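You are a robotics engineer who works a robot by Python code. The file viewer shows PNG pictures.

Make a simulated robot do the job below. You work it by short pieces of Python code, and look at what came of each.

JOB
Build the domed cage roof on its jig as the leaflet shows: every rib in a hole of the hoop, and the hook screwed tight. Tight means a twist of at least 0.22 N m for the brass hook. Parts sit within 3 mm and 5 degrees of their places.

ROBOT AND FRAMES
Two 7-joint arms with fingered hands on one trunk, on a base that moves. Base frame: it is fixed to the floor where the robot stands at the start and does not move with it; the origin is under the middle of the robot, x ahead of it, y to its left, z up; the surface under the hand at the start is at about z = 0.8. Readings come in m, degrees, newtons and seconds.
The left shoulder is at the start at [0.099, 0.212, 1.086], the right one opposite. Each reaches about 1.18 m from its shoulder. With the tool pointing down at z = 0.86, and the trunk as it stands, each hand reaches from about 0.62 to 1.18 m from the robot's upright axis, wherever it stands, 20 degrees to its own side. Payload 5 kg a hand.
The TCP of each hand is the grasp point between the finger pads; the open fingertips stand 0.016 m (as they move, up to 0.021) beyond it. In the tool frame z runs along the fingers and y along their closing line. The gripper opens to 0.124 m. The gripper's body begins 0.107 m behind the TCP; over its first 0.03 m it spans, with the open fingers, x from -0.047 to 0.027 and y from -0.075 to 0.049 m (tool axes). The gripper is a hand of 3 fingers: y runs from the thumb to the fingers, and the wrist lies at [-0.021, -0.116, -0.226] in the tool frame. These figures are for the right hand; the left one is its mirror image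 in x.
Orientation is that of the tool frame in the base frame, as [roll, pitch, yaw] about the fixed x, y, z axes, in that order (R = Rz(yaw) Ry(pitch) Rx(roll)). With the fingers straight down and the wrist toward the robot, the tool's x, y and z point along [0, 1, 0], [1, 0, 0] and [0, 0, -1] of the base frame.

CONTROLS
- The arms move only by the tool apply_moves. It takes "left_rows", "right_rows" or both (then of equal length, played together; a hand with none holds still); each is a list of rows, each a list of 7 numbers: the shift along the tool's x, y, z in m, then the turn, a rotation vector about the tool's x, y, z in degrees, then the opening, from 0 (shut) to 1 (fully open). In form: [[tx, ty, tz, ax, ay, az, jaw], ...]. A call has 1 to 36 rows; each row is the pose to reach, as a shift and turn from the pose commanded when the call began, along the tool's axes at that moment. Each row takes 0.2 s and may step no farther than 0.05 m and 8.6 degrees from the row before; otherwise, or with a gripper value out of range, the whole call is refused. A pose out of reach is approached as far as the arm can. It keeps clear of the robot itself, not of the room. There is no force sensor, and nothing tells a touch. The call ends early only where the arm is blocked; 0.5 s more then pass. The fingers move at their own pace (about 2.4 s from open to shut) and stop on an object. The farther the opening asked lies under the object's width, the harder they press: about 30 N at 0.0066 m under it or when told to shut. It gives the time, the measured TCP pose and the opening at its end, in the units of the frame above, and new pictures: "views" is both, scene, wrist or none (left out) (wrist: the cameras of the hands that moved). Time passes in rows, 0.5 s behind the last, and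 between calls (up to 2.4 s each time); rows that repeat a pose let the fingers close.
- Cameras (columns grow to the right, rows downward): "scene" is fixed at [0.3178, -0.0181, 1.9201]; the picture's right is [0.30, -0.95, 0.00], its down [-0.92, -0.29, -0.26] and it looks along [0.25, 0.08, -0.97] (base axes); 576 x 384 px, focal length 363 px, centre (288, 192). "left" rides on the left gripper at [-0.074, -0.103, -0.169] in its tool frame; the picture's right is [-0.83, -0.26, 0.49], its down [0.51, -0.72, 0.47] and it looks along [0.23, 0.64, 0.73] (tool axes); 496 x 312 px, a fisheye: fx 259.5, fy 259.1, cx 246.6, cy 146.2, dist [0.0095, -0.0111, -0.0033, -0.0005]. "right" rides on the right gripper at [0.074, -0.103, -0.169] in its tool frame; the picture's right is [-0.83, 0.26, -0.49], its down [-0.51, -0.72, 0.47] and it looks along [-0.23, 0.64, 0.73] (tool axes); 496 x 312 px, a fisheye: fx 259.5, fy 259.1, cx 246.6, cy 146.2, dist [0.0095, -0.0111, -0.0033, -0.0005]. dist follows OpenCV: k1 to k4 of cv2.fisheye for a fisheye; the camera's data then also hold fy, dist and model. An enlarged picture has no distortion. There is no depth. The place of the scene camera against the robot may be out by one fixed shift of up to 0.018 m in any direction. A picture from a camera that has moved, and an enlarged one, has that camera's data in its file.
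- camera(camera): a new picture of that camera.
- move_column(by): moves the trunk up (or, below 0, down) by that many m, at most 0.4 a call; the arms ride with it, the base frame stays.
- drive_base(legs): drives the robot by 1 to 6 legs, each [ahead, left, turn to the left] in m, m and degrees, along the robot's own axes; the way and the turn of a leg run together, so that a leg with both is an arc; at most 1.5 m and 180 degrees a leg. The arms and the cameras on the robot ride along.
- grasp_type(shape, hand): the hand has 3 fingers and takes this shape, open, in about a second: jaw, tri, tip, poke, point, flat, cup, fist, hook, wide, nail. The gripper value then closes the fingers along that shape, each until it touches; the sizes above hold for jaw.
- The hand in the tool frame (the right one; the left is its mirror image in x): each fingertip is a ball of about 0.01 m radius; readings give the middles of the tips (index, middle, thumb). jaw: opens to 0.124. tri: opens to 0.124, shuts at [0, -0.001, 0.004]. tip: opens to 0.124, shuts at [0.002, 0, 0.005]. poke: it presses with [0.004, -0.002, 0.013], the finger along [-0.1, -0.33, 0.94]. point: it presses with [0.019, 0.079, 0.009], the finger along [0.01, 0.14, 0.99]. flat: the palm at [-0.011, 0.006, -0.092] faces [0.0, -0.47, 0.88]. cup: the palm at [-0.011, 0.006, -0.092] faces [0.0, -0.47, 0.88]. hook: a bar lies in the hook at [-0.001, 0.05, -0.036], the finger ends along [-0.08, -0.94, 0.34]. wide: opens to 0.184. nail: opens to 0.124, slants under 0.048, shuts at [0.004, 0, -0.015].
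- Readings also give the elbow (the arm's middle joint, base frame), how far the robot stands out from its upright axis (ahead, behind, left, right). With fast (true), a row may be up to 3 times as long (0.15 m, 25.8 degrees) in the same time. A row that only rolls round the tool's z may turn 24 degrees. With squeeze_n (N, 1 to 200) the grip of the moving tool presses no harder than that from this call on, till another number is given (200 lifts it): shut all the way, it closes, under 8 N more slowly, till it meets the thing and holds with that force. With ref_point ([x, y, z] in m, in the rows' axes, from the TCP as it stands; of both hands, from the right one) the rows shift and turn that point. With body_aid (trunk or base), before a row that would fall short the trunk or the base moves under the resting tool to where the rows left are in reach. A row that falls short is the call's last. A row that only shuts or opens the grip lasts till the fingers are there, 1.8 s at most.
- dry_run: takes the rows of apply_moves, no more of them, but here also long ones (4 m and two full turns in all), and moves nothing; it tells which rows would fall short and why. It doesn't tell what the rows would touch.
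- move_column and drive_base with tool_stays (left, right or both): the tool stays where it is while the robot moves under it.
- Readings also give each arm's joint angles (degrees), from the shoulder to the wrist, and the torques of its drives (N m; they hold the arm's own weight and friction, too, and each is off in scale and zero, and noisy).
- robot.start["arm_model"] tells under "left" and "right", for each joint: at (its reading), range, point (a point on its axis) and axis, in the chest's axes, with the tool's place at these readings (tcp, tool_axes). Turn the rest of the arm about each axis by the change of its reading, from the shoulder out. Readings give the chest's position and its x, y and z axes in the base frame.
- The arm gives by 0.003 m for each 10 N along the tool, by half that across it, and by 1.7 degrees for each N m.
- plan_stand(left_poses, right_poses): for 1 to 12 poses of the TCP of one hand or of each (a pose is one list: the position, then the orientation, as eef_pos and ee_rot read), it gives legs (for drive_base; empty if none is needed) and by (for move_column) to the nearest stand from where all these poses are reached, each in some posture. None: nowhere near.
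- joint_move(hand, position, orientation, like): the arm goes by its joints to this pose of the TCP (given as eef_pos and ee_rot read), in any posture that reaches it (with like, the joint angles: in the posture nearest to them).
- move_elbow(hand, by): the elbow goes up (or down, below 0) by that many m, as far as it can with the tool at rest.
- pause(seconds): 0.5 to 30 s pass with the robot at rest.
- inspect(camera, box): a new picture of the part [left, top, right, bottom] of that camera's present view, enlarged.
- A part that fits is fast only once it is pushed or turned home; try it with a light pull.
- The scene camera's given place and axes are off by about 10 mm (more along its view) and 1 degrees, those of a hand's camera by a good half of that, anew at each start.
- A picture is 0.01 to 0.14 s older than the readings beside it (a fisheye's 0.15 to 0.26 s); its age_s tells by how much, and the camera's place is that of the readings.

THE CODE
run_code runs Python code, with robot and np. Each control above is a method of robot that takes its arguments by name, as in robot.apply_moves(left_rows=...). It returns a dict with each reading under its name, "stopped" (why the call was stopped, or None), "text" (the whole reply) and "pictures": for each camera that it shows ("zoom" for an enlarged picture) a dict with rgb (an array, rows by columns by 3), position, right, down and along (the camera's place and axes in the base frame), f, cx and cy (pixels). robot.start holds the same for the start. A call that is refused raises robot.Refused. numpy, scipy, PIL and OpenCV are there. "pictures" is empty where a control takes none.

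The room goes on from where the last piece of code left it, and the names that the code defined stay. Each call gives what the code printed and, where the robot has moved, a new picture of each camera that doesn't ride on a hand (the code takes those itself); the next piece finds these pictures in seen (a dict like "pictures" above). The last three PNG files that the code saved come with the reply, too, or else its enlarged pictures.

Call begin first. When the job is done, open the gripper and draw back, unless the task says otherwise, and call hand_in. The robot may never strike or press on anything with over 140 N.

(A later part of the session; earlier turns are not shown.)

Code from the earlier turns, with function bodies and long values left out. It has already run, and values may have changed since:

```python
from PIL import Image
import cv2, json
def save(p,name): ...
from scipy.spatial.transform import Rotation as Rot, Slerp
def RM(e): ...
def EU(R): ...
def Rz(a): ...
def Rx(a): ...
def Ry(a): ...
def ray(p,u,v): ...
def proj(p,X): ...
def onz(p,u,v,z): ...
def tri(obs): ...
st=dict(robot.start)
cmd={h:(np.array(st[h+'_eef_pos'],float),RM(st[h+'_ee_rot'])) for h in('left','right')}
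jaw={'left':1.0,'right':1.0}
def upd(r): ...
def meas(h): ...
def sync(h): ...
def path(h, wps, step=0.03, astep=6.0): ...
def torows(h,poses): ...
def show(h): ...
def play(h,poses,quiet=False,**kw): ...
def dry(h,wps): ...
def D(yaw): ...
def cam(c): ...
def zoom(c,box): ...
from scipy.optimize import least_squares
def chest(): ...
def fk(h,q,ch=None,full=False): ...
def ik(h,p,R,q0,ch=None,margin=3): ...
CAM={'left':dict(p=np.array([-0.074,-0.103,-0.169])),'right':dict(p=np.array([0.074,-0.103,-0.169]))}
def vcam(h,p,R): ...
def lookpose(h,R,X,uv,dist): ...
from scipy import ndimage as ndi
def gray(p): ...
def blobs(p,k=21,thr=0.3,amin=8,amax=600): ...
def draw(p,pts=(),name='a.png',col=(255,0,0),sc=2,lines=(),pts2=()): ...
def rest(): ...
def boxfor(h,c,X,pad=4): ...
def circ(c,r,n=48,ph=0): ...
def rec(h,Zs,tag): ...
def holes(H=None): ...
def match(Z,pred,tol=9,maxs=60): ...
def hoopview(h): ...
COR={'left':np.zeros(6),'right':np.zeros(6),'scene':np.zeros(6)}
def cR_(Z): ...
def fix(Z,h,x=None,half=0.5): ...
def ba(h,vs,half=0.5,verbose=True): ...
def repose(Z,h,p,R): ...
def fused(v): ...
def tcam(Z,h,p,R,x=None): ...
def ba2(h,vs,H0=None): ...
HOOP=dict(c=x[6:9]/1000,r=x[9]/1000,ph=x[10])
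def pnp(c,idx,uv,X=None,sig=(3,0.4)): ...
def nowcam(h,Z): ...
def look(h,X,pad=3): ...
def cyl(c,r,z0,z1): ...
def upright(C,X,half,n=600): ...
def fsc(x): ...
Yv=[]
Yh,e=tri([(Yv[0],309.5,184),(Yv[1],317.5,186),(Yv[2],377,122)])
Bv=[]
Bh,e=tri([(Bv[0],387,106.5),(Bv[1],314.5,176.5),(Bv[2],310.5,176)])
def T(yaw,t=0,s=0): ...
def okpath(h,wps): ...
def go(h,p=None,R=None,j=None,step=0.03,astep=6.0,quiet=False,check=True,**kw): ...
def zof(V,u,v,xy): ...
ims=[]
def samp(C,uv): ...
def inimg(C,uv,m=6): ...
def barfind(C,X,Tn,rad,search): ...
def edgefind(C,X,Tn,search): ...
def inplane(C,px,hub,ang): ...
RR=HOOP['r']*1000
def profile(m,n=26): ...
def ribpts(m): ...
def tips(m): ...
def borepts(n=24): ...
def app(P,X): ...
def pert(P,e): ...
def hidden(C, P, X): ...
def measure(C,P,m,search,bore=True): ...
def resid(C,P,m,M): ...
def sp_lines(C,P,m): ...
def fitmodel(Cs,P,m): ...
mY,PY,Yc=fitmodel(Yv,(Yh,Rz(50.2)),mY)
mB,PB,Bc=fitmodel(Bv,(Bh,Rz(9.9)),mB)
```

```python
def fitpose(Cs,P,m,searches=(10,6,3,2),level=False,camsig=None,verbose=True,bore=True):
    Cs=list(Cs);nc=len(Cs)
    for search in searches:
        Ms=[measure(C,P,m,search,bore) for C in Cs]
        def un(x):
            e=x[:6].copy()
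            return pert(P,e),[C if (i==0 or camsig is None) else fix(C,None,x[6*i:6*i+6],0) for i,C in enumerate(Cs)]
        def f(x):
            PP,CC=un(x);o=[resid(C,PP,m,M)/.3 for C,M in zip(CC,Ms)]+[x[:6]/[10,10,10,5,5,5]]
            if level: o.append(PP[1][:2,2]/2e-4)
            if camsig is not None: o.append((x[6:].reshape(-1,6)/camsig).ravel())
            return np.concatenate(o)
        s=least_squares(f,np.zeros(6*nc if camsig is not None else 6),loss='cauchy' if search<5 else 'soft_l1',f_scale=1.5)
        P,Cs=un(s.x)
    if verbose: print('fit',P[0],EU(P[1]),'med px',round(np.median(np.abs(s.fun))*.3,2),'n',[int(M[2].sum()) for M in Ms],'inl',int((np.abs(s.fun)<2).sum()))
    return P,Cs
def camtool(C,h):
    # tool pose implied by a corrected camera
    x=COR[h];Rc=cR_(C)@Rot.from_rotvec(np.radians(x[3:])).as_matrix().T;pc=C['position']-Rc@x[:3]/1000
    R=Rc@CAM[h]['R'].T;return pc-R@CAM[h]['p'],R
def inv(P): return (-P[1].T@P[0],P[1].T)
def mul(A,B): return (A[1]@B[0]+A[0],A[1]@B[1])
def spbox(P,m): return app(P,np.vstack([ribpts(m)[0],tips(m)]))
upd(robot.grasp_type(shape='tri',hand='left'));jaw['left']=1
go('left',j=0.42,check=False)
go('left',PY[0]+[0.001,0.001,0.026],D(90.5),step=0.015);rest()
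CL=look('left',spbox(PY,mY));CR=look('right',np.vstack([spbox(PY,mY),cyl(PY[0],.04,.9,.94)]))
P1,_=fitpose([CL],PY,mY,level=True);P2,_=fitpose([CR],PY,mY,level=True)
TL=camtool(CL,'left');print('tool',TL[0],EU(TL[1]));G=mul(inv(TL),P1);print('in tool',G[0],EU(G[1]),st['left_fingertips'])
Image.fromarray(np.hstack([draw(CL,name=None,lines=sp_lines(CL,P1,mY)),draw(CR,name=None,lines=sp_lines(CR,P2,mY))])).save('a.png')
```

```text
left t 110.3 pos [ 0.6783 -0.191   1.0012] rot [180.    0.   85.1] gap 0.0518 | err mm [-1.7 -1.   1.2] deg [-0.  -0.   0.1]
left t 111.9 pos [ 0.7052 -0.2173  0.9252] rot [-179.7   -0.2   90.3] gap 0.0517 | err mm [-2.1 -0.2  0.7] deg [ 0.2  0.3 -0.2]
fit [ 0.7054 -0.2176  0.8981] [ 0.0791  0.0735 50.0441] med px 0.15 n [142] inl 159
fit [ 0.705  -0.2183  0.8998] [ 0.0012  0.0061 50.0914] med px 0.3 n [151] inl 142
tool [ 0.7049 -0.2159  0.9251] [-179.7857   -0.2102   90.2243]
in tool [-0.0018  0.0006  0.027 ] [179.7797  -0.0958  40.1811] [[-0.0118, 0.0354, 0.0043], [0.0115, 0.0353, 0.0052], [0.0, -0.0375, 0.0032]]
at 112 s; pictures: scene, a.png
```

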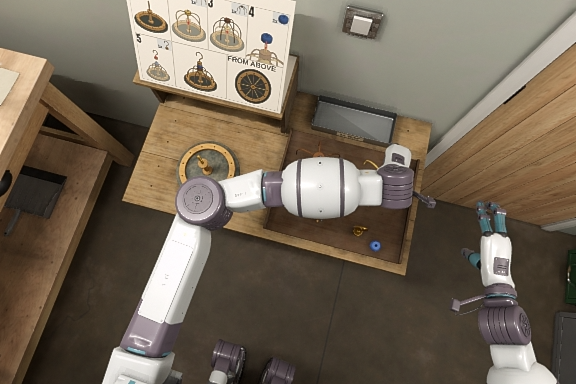

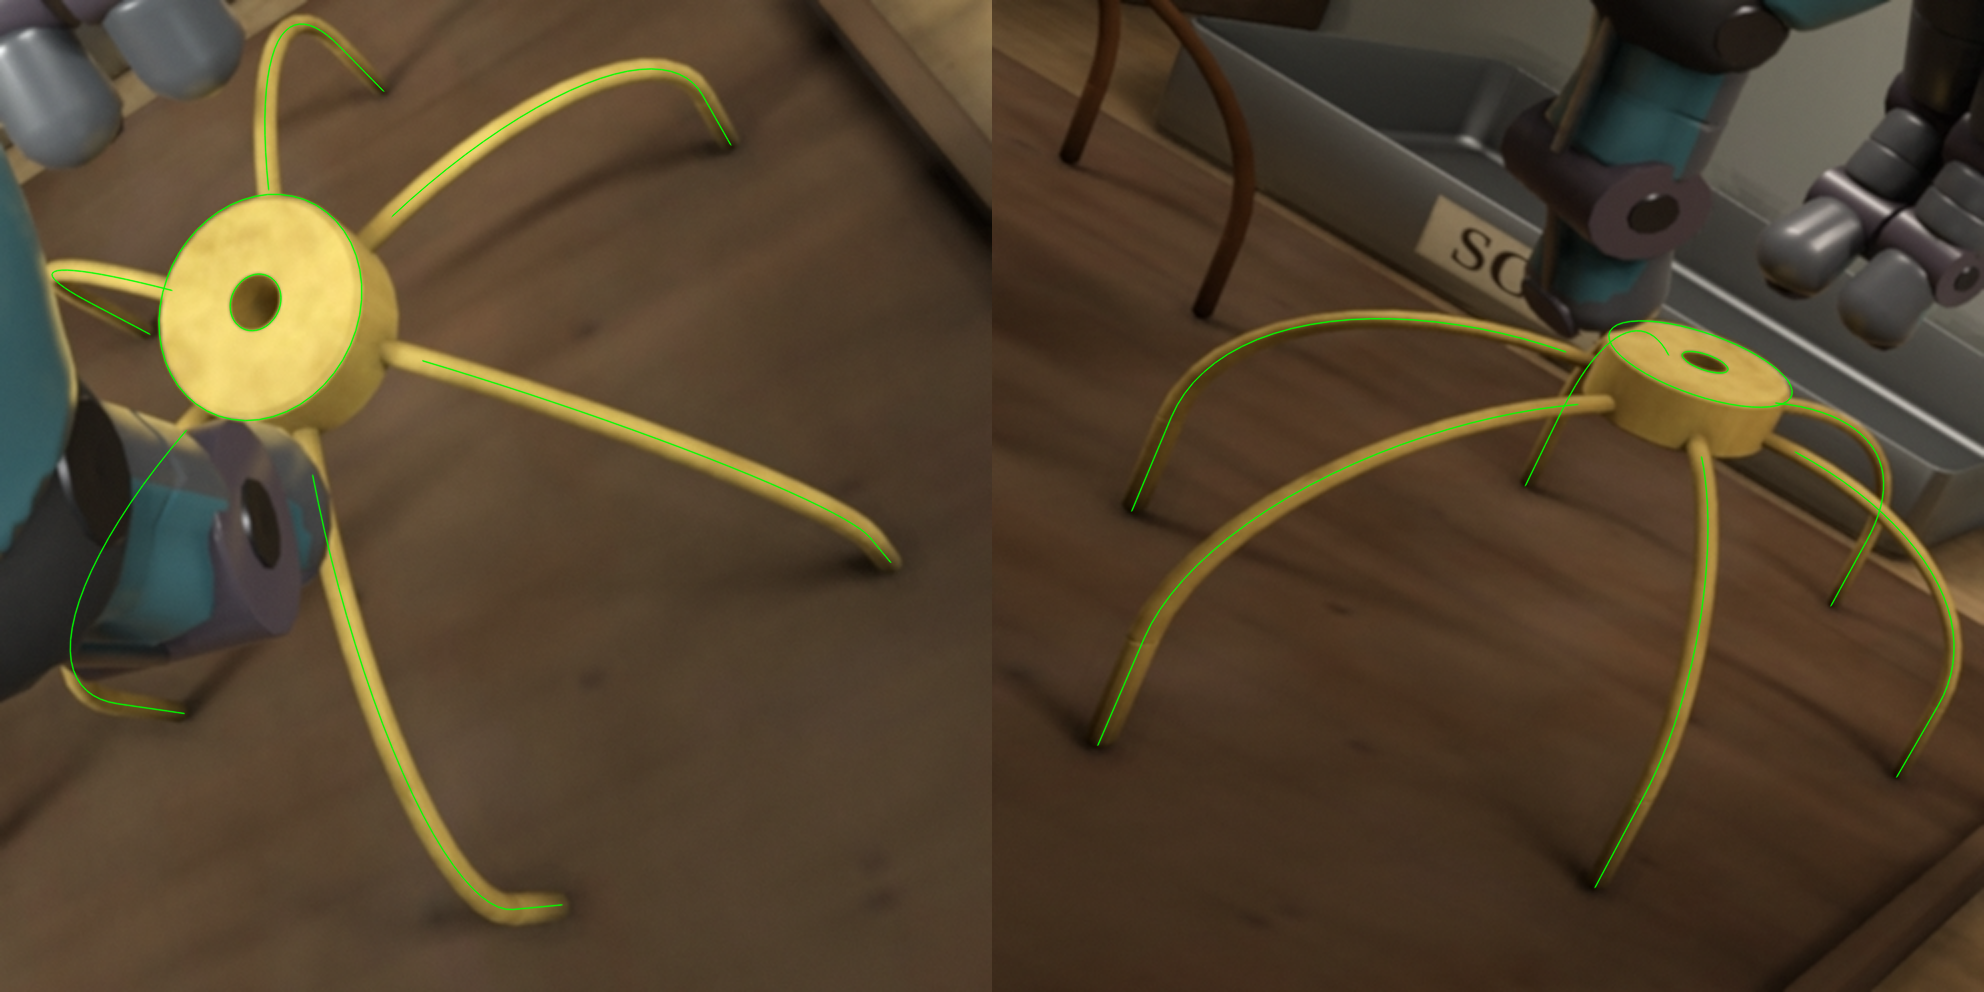

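```python
def ball(C,c,r,n=32):
    a=c-C['position'];a/=np.linalg.norm(a);u=np.cross(a,[0,0,1.]);u/=np.linalg.norm(u);v=np.cross(a,u);t=np.linspace(0,2*np.pi,n)
    return proj(C,c+r*(np.cos(t)[:,None]*u+np.sin(t)[:,None]*v))
def tiplines(C,Tp): return [ball(C,x,.010) for x in app(Tp,np.array(st['left_fingertips']))]
def rel(h,d=(0,0,0),dR=None,**kw):
    p,R=cmd[h];return go(h,p+np.array(d,float),R if dR is None else dR@R,**kw)
d=P1[0]-TL[0]
rel('left',[d[0],d[1],d[2]+0.006],step=0.008);rest()
CL=look('left',spbox(PY,mY));P1,_=fitpose([CL],PY,mY,level=True);TL=camtool(CL,'left');G=mul(inv(TL),P1);print('in tool',G[0],EU(G[1]))
CR=look('right',spbox(PY,mY));P2,_=fitpose([CR],PY,mY,level=True)
CR2=look('right',cyl(PY[0],.05,.88,.925));CL2=look('left',cyl(PY[0],.05,.885,.915))
TR=mul(P2,inv(G))
V=upright(CR2,P2[0],.055,900)
Image.fromarray(np.hstack([draw(CL2,name=None,lines=sp_lines(CL2,P1,mY)[6:]+tiplines(CL2,TL))[:900],draw(V,name=None,sc=1,lines=sp_lines(V,P2,mY)[6:]+tiplines(V,TR))])).save('a.png')
```

```text
left t 113.4 pos [ 0.7076 -0.219   0.9052] rot [-179.8   -0.2   90.3] gap 0.0517 | err mm [-0.2 -0.2  1.7] deg [ 0.2  0.2 -0.2]
fit [ 0.706  -0.2188  0.8979] [ 0.0024  0.0018 50.0884] med px 0.19 n [118] inl 132
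in tool [ 0.0001 -0.0008  0.0065] [179.7295   0.0029  40.1801]
fit [ 0.705  -0.2185  0.8998] [-0.0019  0.0081 50.0683] med px 0.29 n [146] inl 135
at 114 s; pictures: scene, a.png
```

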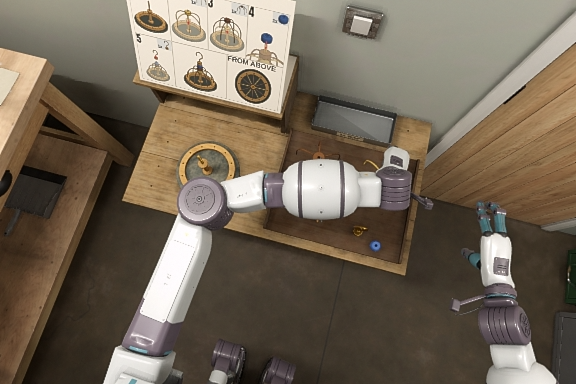

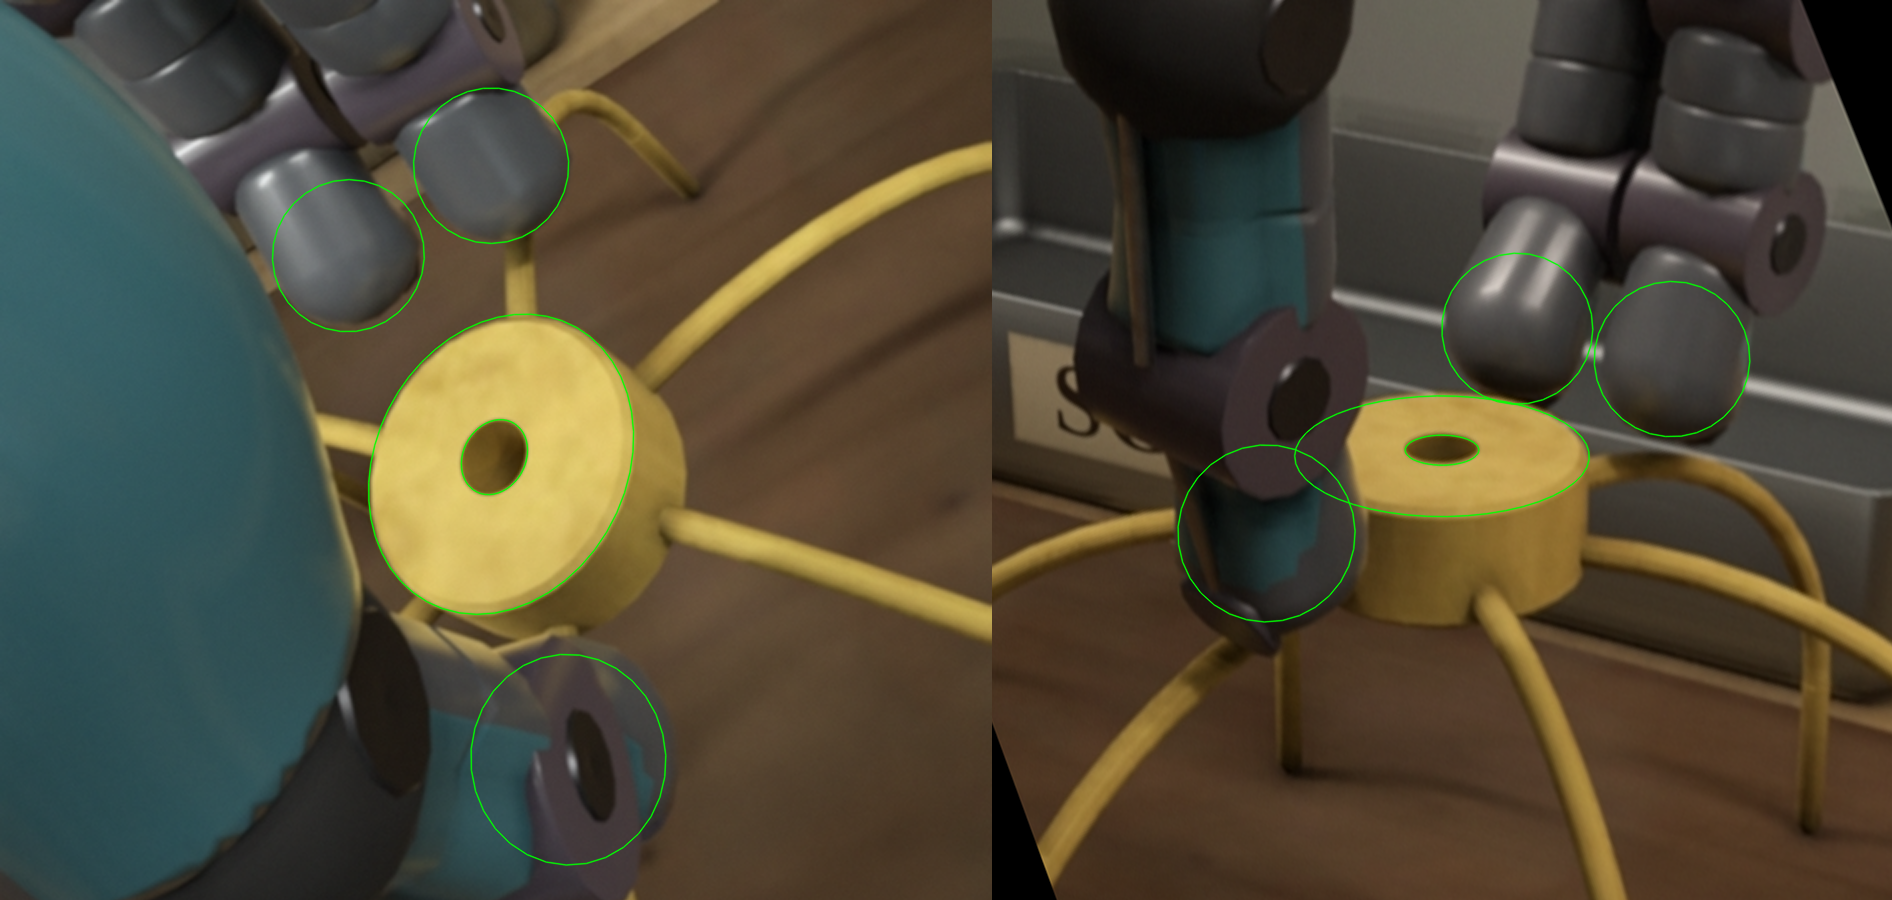

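```python
def inhand(m,Pguess,right=True,level=False,searches=(10,6,3,2)):
    CL=look('left',spbox(Pguess,m));P1,_=fitpose([CL],Pguess,m,level=level,searches=searches);TL=camtool(CL,'left');G=mul(inv(TL),P1)
    print('in tool',G[0]*1000,EU(G[1]));return CL,P1,TL,G
rel('left',[-0.0005,0,-0.005],Rz(2),step=0.002);rest()
CL,P1,TL,G=inhand(mY,PY)
r=go('left',j=0.0,check=False,squeeze_n=10);rest();print(st['left_finger_gap'],st['left_fingertips'])
CL,P1,TL,G=inhand(mY,P1)
CR=look('right',spbox(PY,mY));P2,_=fitpose([CR],PY,mY)
CR2=look('right',cyl(PY[0],.05,.88,.925));TR=mul(P2,inv(G));V=upright(CR2,P2[0],.055,900)
Image.fromarray(np.hstack([draw(CL,name=None,lines=sp_lines(CL,P1,mY)+tiplines(CL,TL))[:900],draw(V,name=None,sc=1,lines=sp_lines(V,P2,mY)[6:]+tiplines(V,TR))])).save('a.png')
```

```text
left t 114.9 pos [ 0.7069 -0.2198  0.9002] rot [-180.     0.2   92.6] gap 0.0521 | err mm [-0.4 -1.   1.7] deg [-0.2  -0.01  0.1 ]
fit [ 0.706  -0.2185  0.8976] [-0.0305  0.0568 50.0318] med px 0.19 n [121] inl 131
in tool [ 1.0152 -1.1212  2.3424] [-179.8438   -0.0516   42.4946]
left t 116.1 pos [ 0.7072 -0.2197  0.9004] rot [179.8   0.2  92.5] gap 0.0418 | err mm [-0.1 -0.9  1.9] deg [-0.19 -0.21  0.  ]
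0.0358 [[-0.012, 0.0256, 0.0043], [0.0114, 0.0183, 0.0054], [0.0001, -0.0361, 0.0048]]
fit [ 0.7072 -0.2159  0.8944] [ 0.5192  2.7735 48.96  ] med px 0.52 n [97] inl 57
in tool [ 3.9884 -0.6514  7.4097] [-179.0196   -2.9173   43.5588]
fit [ 0.7029 -0.2179  0.8978] [ 1.198  -2.2906 50.7667] med px 0.59 n [129] inl 74
at 117 s; pictures: scene, a.png
```

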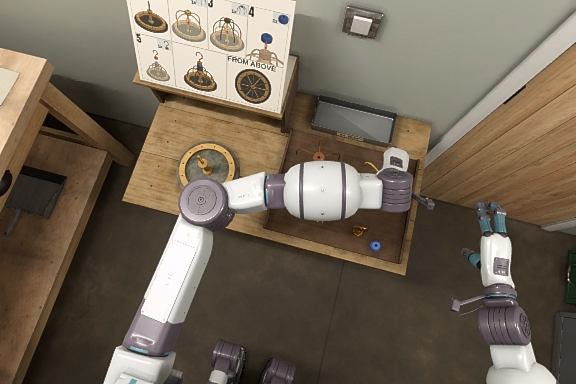

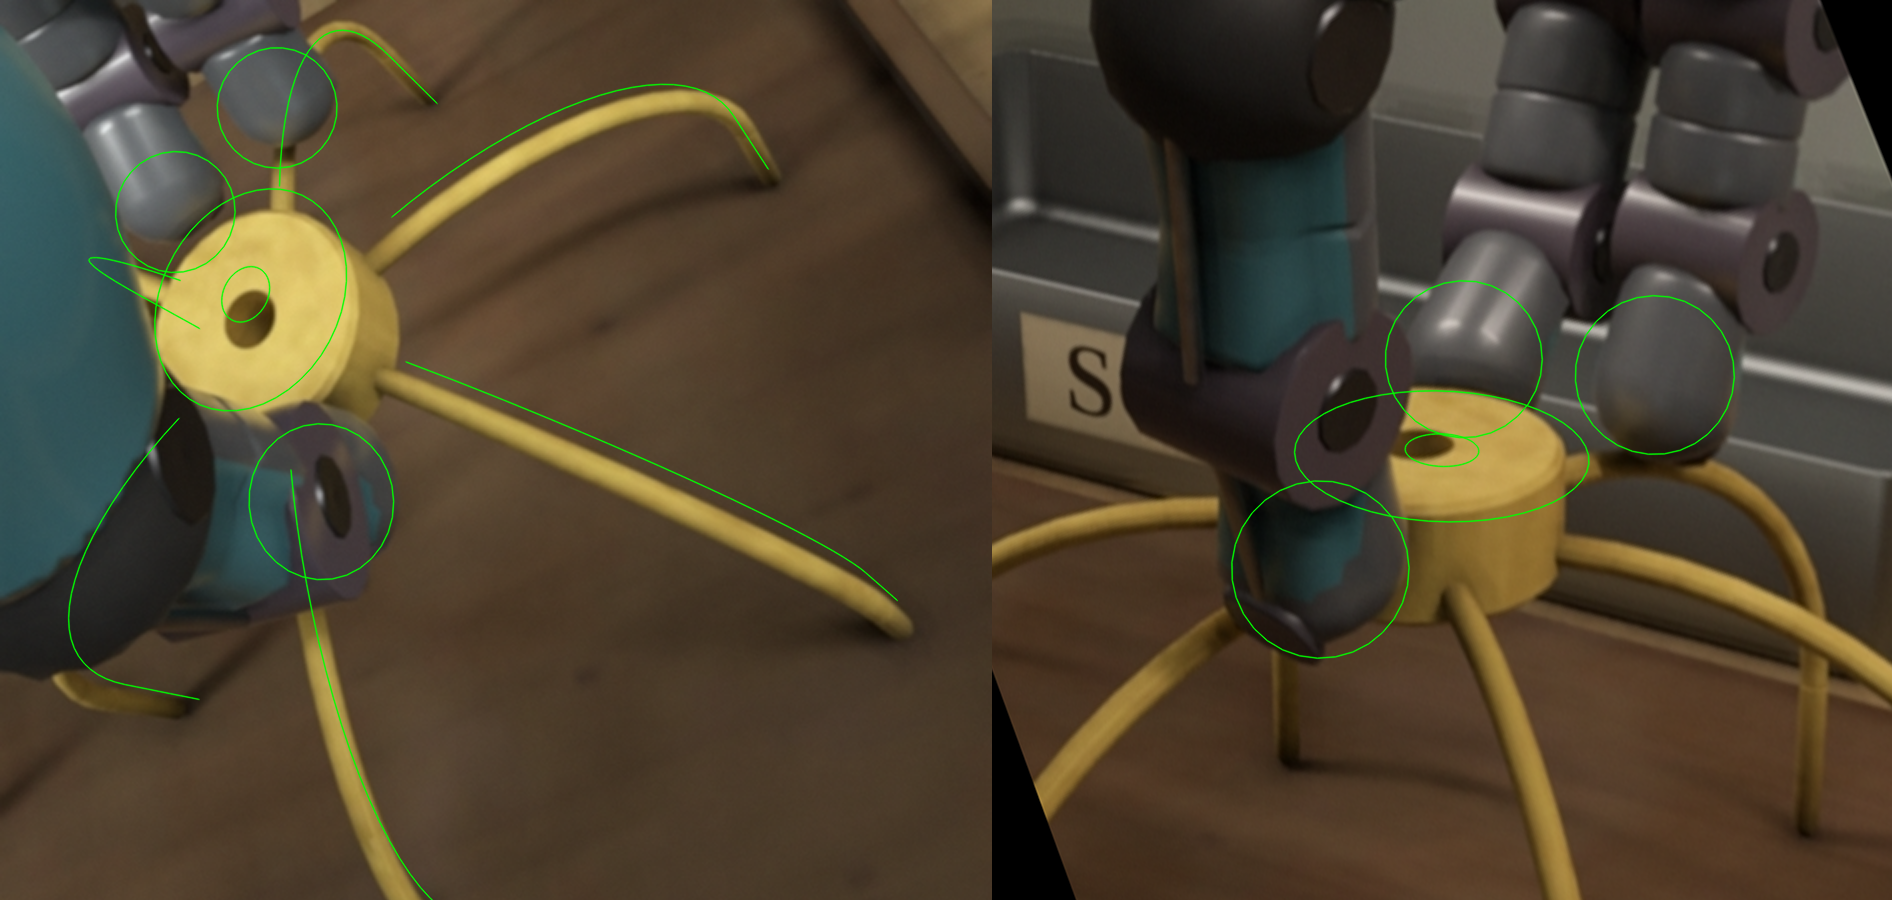

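```python
go('left',j=0.45,check=False);rest()
rel('left',[0,0,0.04],step=0.01)
upd(robot.grasp_type(shape='tip',hand='left'));jaw['left']=1
go('left',j=0.40,check=False);rest();print(st['left_fingertips'])
CL=look('left',spbox(PY,mY),pad=8);P1,_=fitpose([CL],PY,mY,level=True,searches=(20,12,6,3,2));TL=camtool(CL,'left')
CR=look('right',spbox(PY,mY),pad=8);P2,_=fitpose([CR],PY,mY,level=True,searches=(20,12,6,3,2))
Image.fromarray(np.hstack([draw(CL,name=None,lines=sp_lines(CL,P1,mY)+tiplines(CL,TL)),draw(CR,name=None,lines=sp_lines(CR,P2,mY))])).save('a.png')
```

```text
left t 117.5 pos [ 0.707  -0.2185  0.8991] rot [-180.     0.1   92.5] gap 0.0561 | err mm [-0.3  0.3  0.6] deg [-0.1 -0.  -0. ]
left t 119.2 pos [ 0.7062 -0.2188  0.9394] rot [-180.     0.1   92.5] gap 0.056 | err mm [-1.1  0.   0.9] deg [-0.1 -0.  -0. ]
left t 121.9 pos [ 0.7069 -0.2182  0.9402] rot [-180.     0.1   92.5] gap 0.0487 | err mm [-0.4  0.6  1.7] deg [-0.1 -0.  -0. ]
[[-0.0013, 0.0336, 0.005], [0.0132, -0.0045, -0.0569], [-0.0007, -0.0355, 0.0043]]
fit [ 0.7029 -0.2161  0.898 ] [-0.0038  0.0058 48.4283] med px 0.1 n [150] inl 157
fit [ 0.7009 -0.2171  0.9001] [-0.1405  0.1677 48.4975] med px 0.24 n [153] inl 158
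at 122 s; pictures: scene, a.png
```

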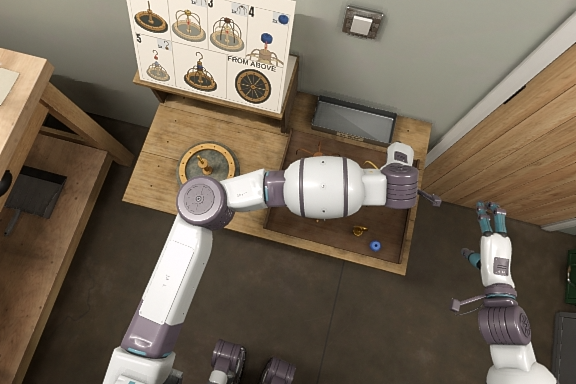

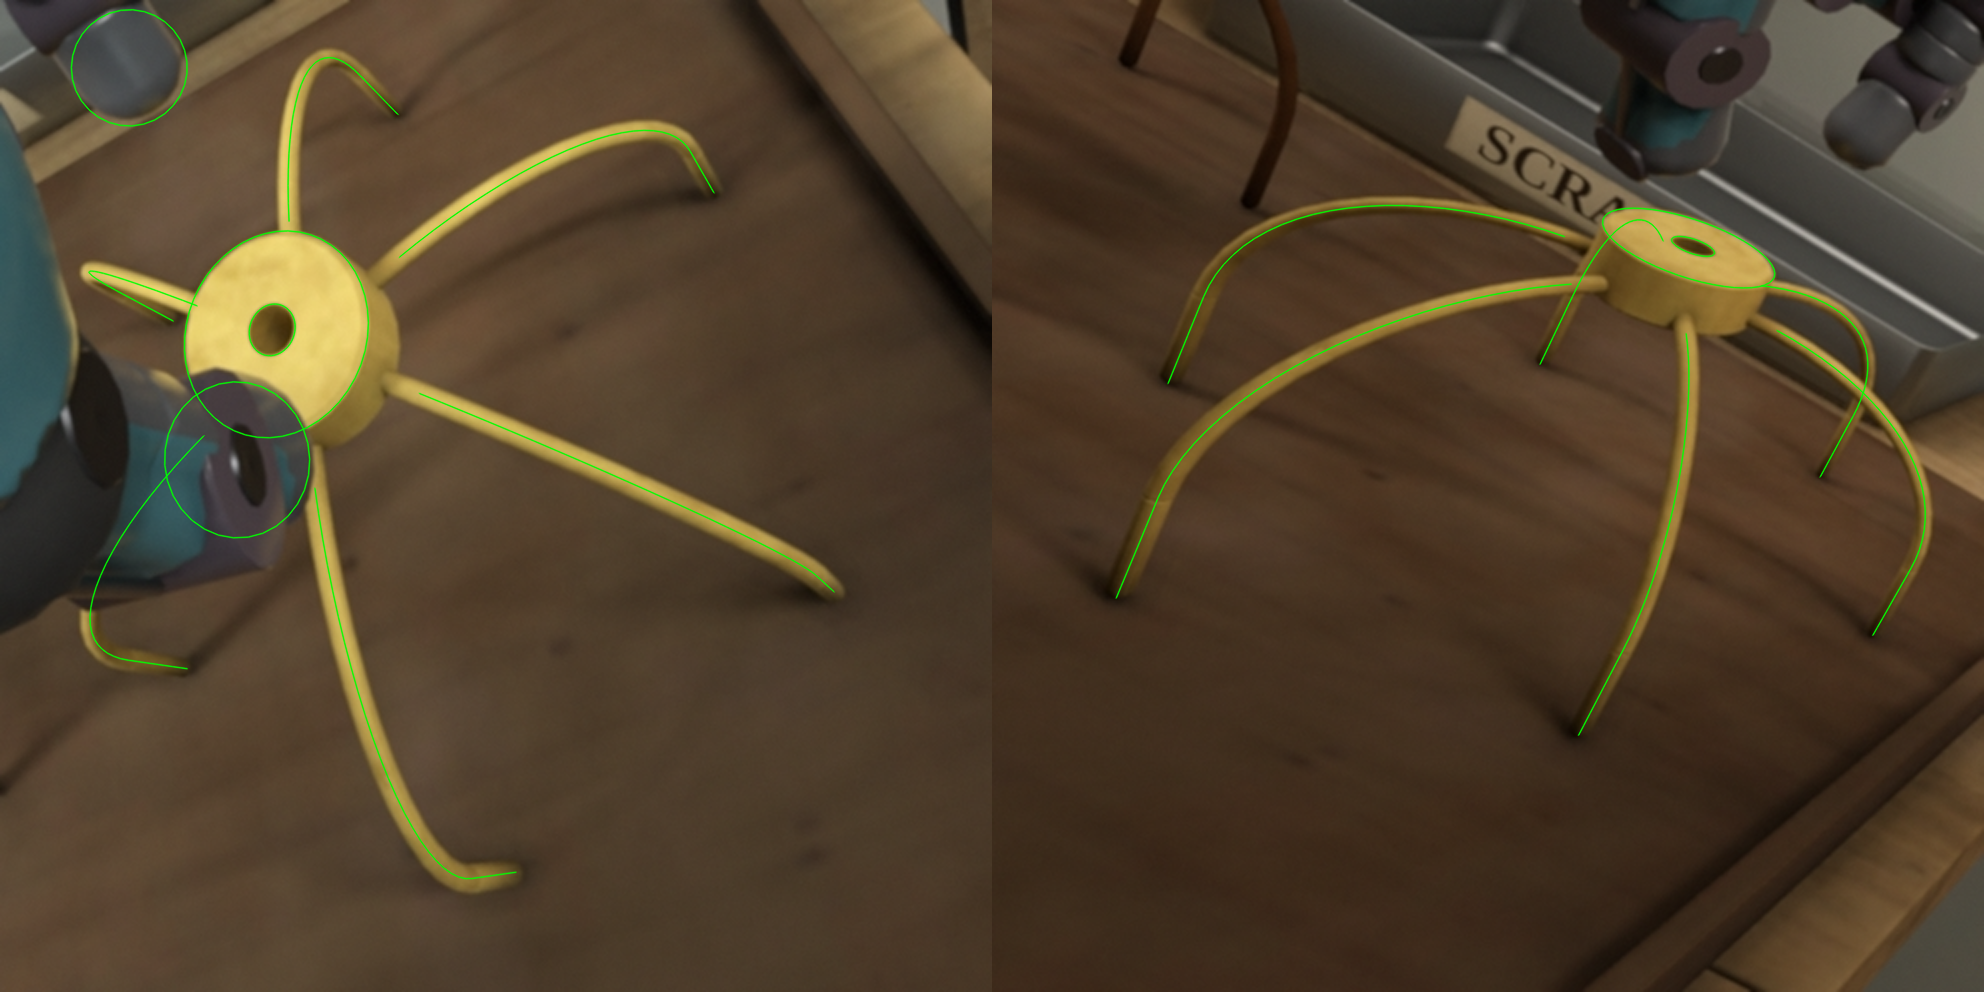

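```python
PY=(P1[0],Rz(EU(P1[1])[2]))
Rg=T(108.4,0,-15)
hubG=np.array([-0.0005,-0.001,0.0045])-Rg.T@np.array([0,0,-0.0065])   # hub top in tool frame
print(hubG)
def toolfor(P,Rg,hubG): return P[0]-Rg@hubG
def servo(h,TL,pt,Rt,dz=0,**kw):
    # move so that the tool (now seen at TL) comes to pt,Rt
    p,R=cmd[h];return go(h,p+(pt-TL[0])+[0,0,dz],Rt@TL[1].T@R,**kw)
servo('left',TL,toolfor(PY,Rg,hubG),Rg,0.025,step=0.01);rest()
CL,P1,TL,G=inhand(mY,PY,level=True)
servo('left',TL,toolfor(P1,Rg,hubG),Rg,0.006,step=0.006);rest()
CL,P1,TL,G=inhand(mY,PY,level=True);print((toolfor(P1,Rg,hubG)-TL[0])*1000,st['left_joint angles'])
def pics(CL,P1,TL,G,m,name='a.png'):
    CR=look('right',spbox(P1,m),pad=6);P2,_=fitpose([CR],P1,m,searches=(12,6,3,2))
    CR2=look('right',cyl(P1[0],.05,P1[0][2]-.02,P1[0][2]+.045));TR=mul(P2,inv(G));V=upright(CR2,P2[0]+[0,0,.01],.055,992)
    Image.fromarray(np.hstack([draw(CL,name=None,lines=sp_lines(CL,P1,m)+tiplines(CL,TL)),draw(V,name=None,sc=1,lines=sp_lines(V,P2,m)[6:]+tiplines(V,TR))])).save(name)
    return CR,P2
pics(CL,P1,TL,G,mY);
```

```text
[-0.0022 -0.001  -0.0018]
left t 123.7 pos [ 0.7031 -0.2139  0.9215] rot [180.   15.2 108.7] gap 0.0485 | err mm [-0.9  0.9  2.6] deg [-0.24 -0.13  0.3 ]
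fit [ 0.7022 -0.2169  0.8981] [ 0.0035  0.0135 48.5007] med px 0.21 n [113] inl 126
in tool [ 3.9129 -1.1298 22.1674] [-166.9038    7.4229   61.0357]
left t 125.2 pos [ 0.703 -0.214  0.901] rot [179.9  15.  108. ] gap 0.0485 | err mm [-1.   1.2  0.8] deg [-0.05 -0.13 -0.1 ]
fit [ 0.7031 -0.2173  0.8979] [-0.1204  0.143  48.3895] med px 0.2 n [106] inl 118
in tool [-1.7859 -1.3796  3.954 ] [-167.0639    7.3575   60.4948]
[-0.0285 -1.1625 -5.6392] [122.7, 8.0, -81.3, 84.4, 47.5, -86.7, 97.6]
fit [ 0.7008 -0.2168  0.8997] [-0.3647  0.1926 48.4632] med px 0.29 n [149] inl 139
at 126 s; pictures: scene, a.png
```

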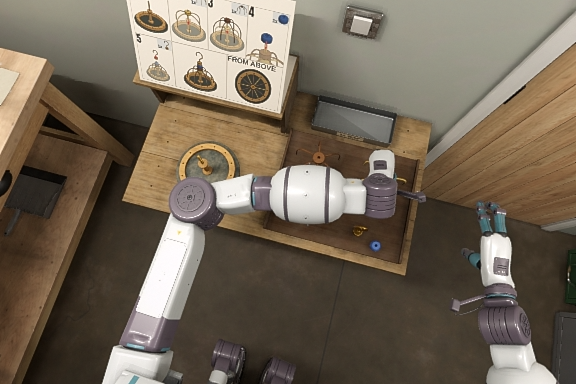

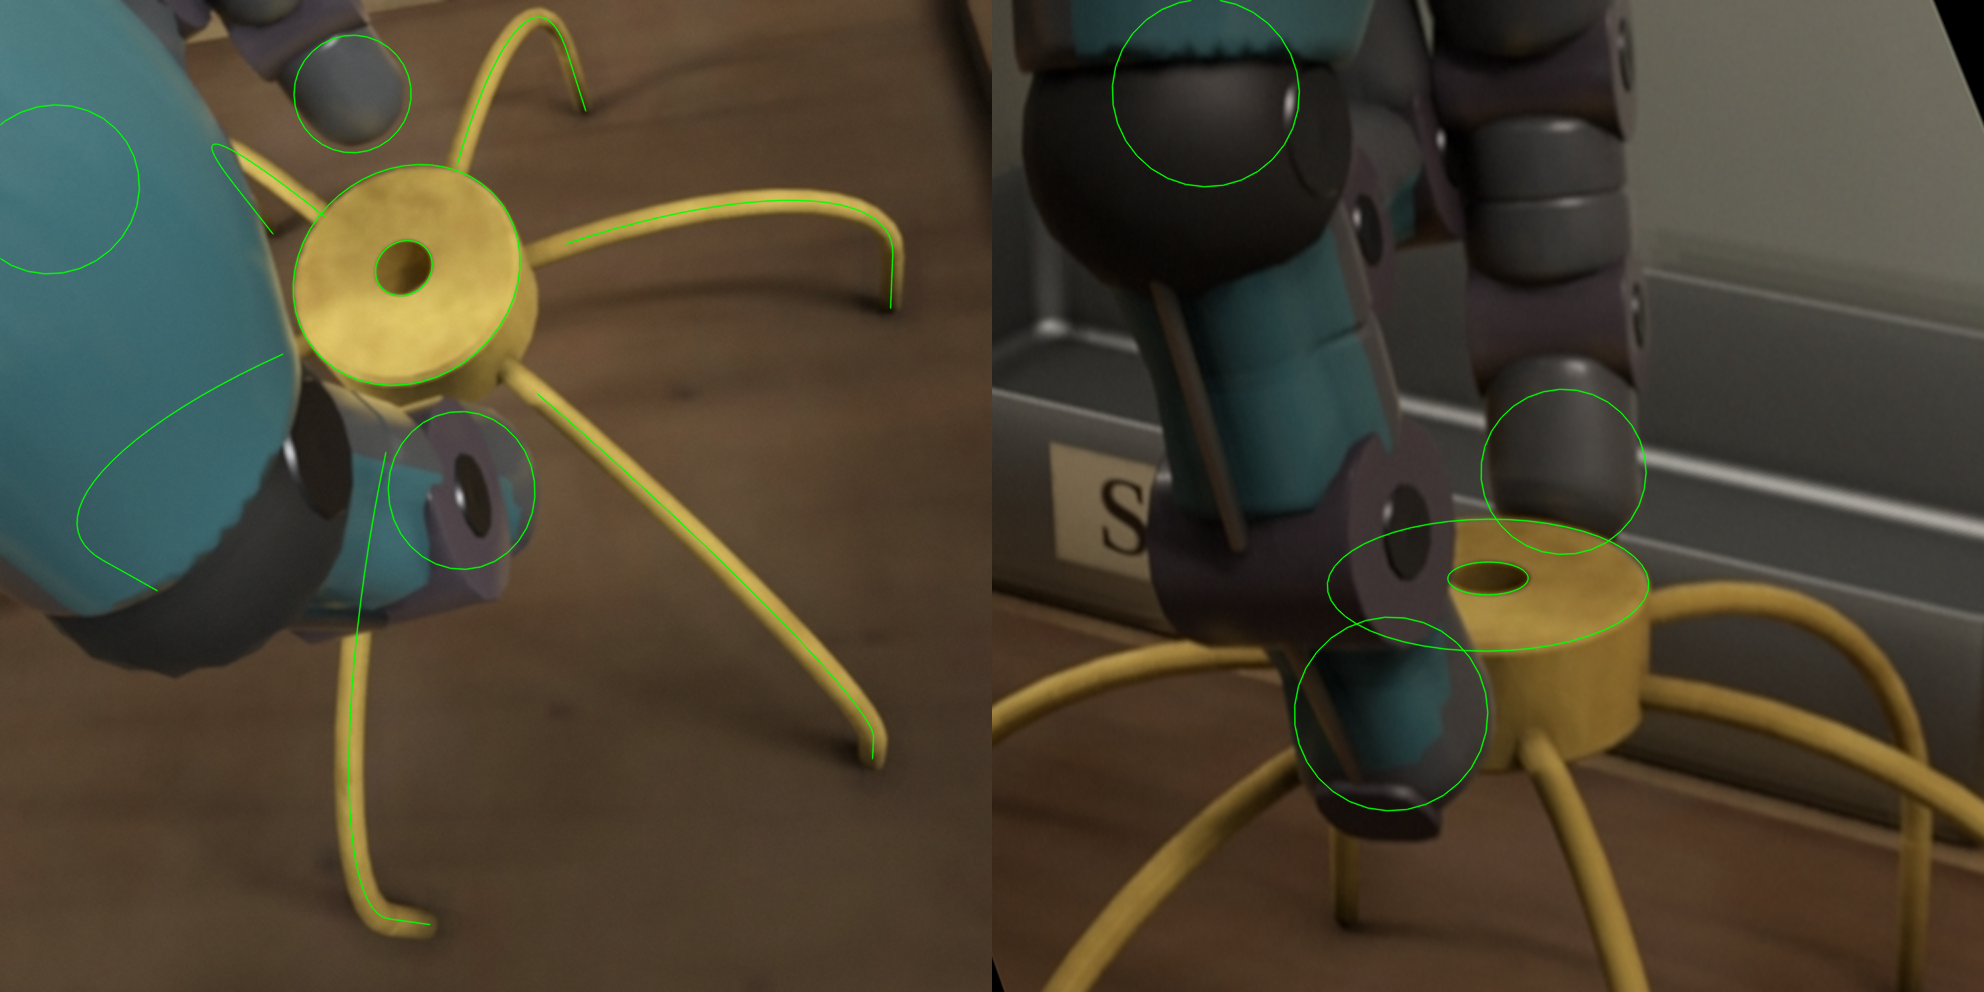

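```python
servo('left',TL,toolfor(P1,Rg,hubG),Rg,0.0,step=0.002);rest()
CL,P1,TL,G=inhand(mY,PY,level=True);print((toolfor(P1,Rg,hubG)-TL[0])*1000)
go('left',j=0.0,check=False,squeeze_n=12);rest();rest();print(st['left_finger_gap'],st['left_fingertips'])
CL,P1,TL,G=inhand(mY,P1,searches=(20,12,6,3,2))
pics(CL,P1,TL,G,mY);
```

```text
left t 126.6 pos [ 0.7031 -0.2155  0.8956] rot [179.9  15.1 108.6] gap 0.0485 | err mm [-0.9  0.8  1. ] deg [-0.16 -0.2   0.16]
fit [ 0.7021 -0.2171  0.8981] [-0.1171  0.142  48.4014] med px 0.17 n [103] inl 116
in tool [-1.249  -1.0375 -1.7392] [-167.023     7.2262   60.9748]
[-0.3151  0.8312 -0.2803]
left t 128.6 pos [ 0.7032 -0.2152  0.8956] rot [179.9  15.1 108.6] gap 0.0286 | err mm [-0.8  1.1  1. ] deg [-0.16 -0.2   0.16]
0.0281 [[-0.0024, 0.0232, 0.0055], [0.0132, -0.0028, -0.0703], [-0.0001, -0.0272, 0.0031]]
fit [ 0.7032 -0.216   0.8982] [ 0.0746  0.4753 48.5851] med px 0.19 n [108] inl 123
in tool [-0.6183  0.2989 -1.7896] [-166.8538    6.8852   60.6999]
fit [ 0.7018 -0.216   0.9001] [-0.1845  0.383  48.6574] med px 0.3 n [151] inl 128
at 130 s; pictures: scene, a.png
```

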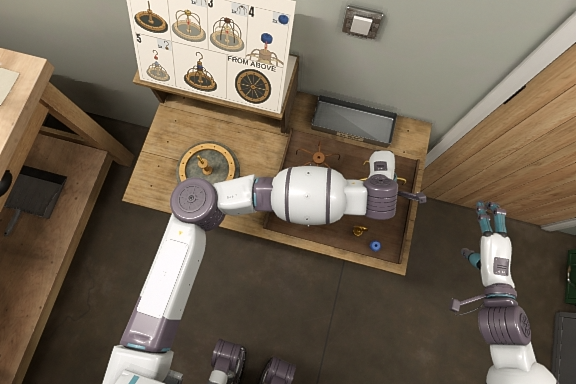

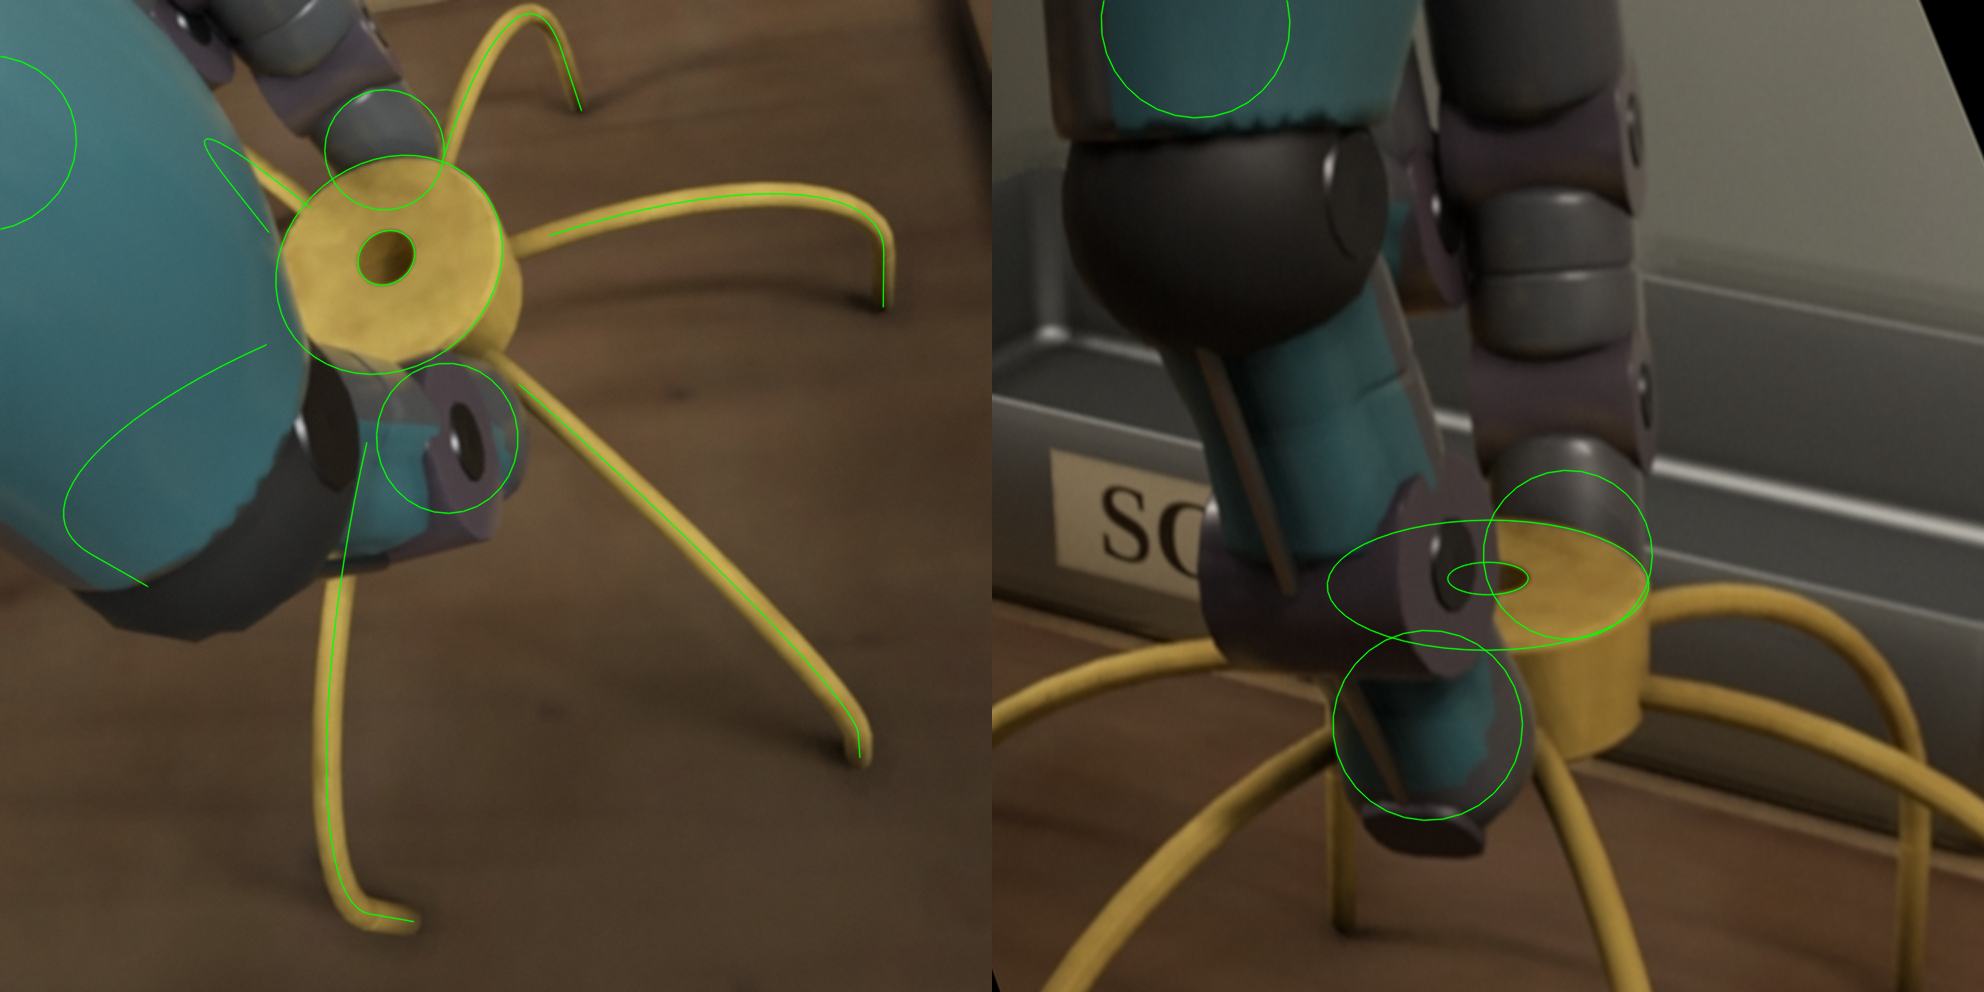

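```python
def held(m,G,**kw):
    return inhand(m,mul(meas('left'),G),**kw)
rel('left',[0,0,0.025],step=0.005);rest();rest()
CL,P1,TL,G=held(mY,G,searches=(20,12,6,3,2));print(st['left_finger_gap'])
pics(CL,P1,TL,G,mY);
```

```text
left t 131.0 pos [ 0.7025 -0.2168  0.9212] rot [179.9  15.1 108.6] gap 0.028 | err mm [-1.5 -0.5  1.6] deg [-0.16 -0.2   0.16]
fit [ 0.7029 -0.2166  0.923 ] [ 0.2513  1.0749 48.9761] med px 0.14 n [102] inl 122
in tool [-0.606   0.4447 -1.6595] [-166.7064    6.4442   60.1955]
0.028
fit [ 0.702  -0.2163  0.9249] [ 0.2458  0.8879 49.0147] med px 0.27 n [150] inl 136
at 132 s; pictures: scene, a.png
```

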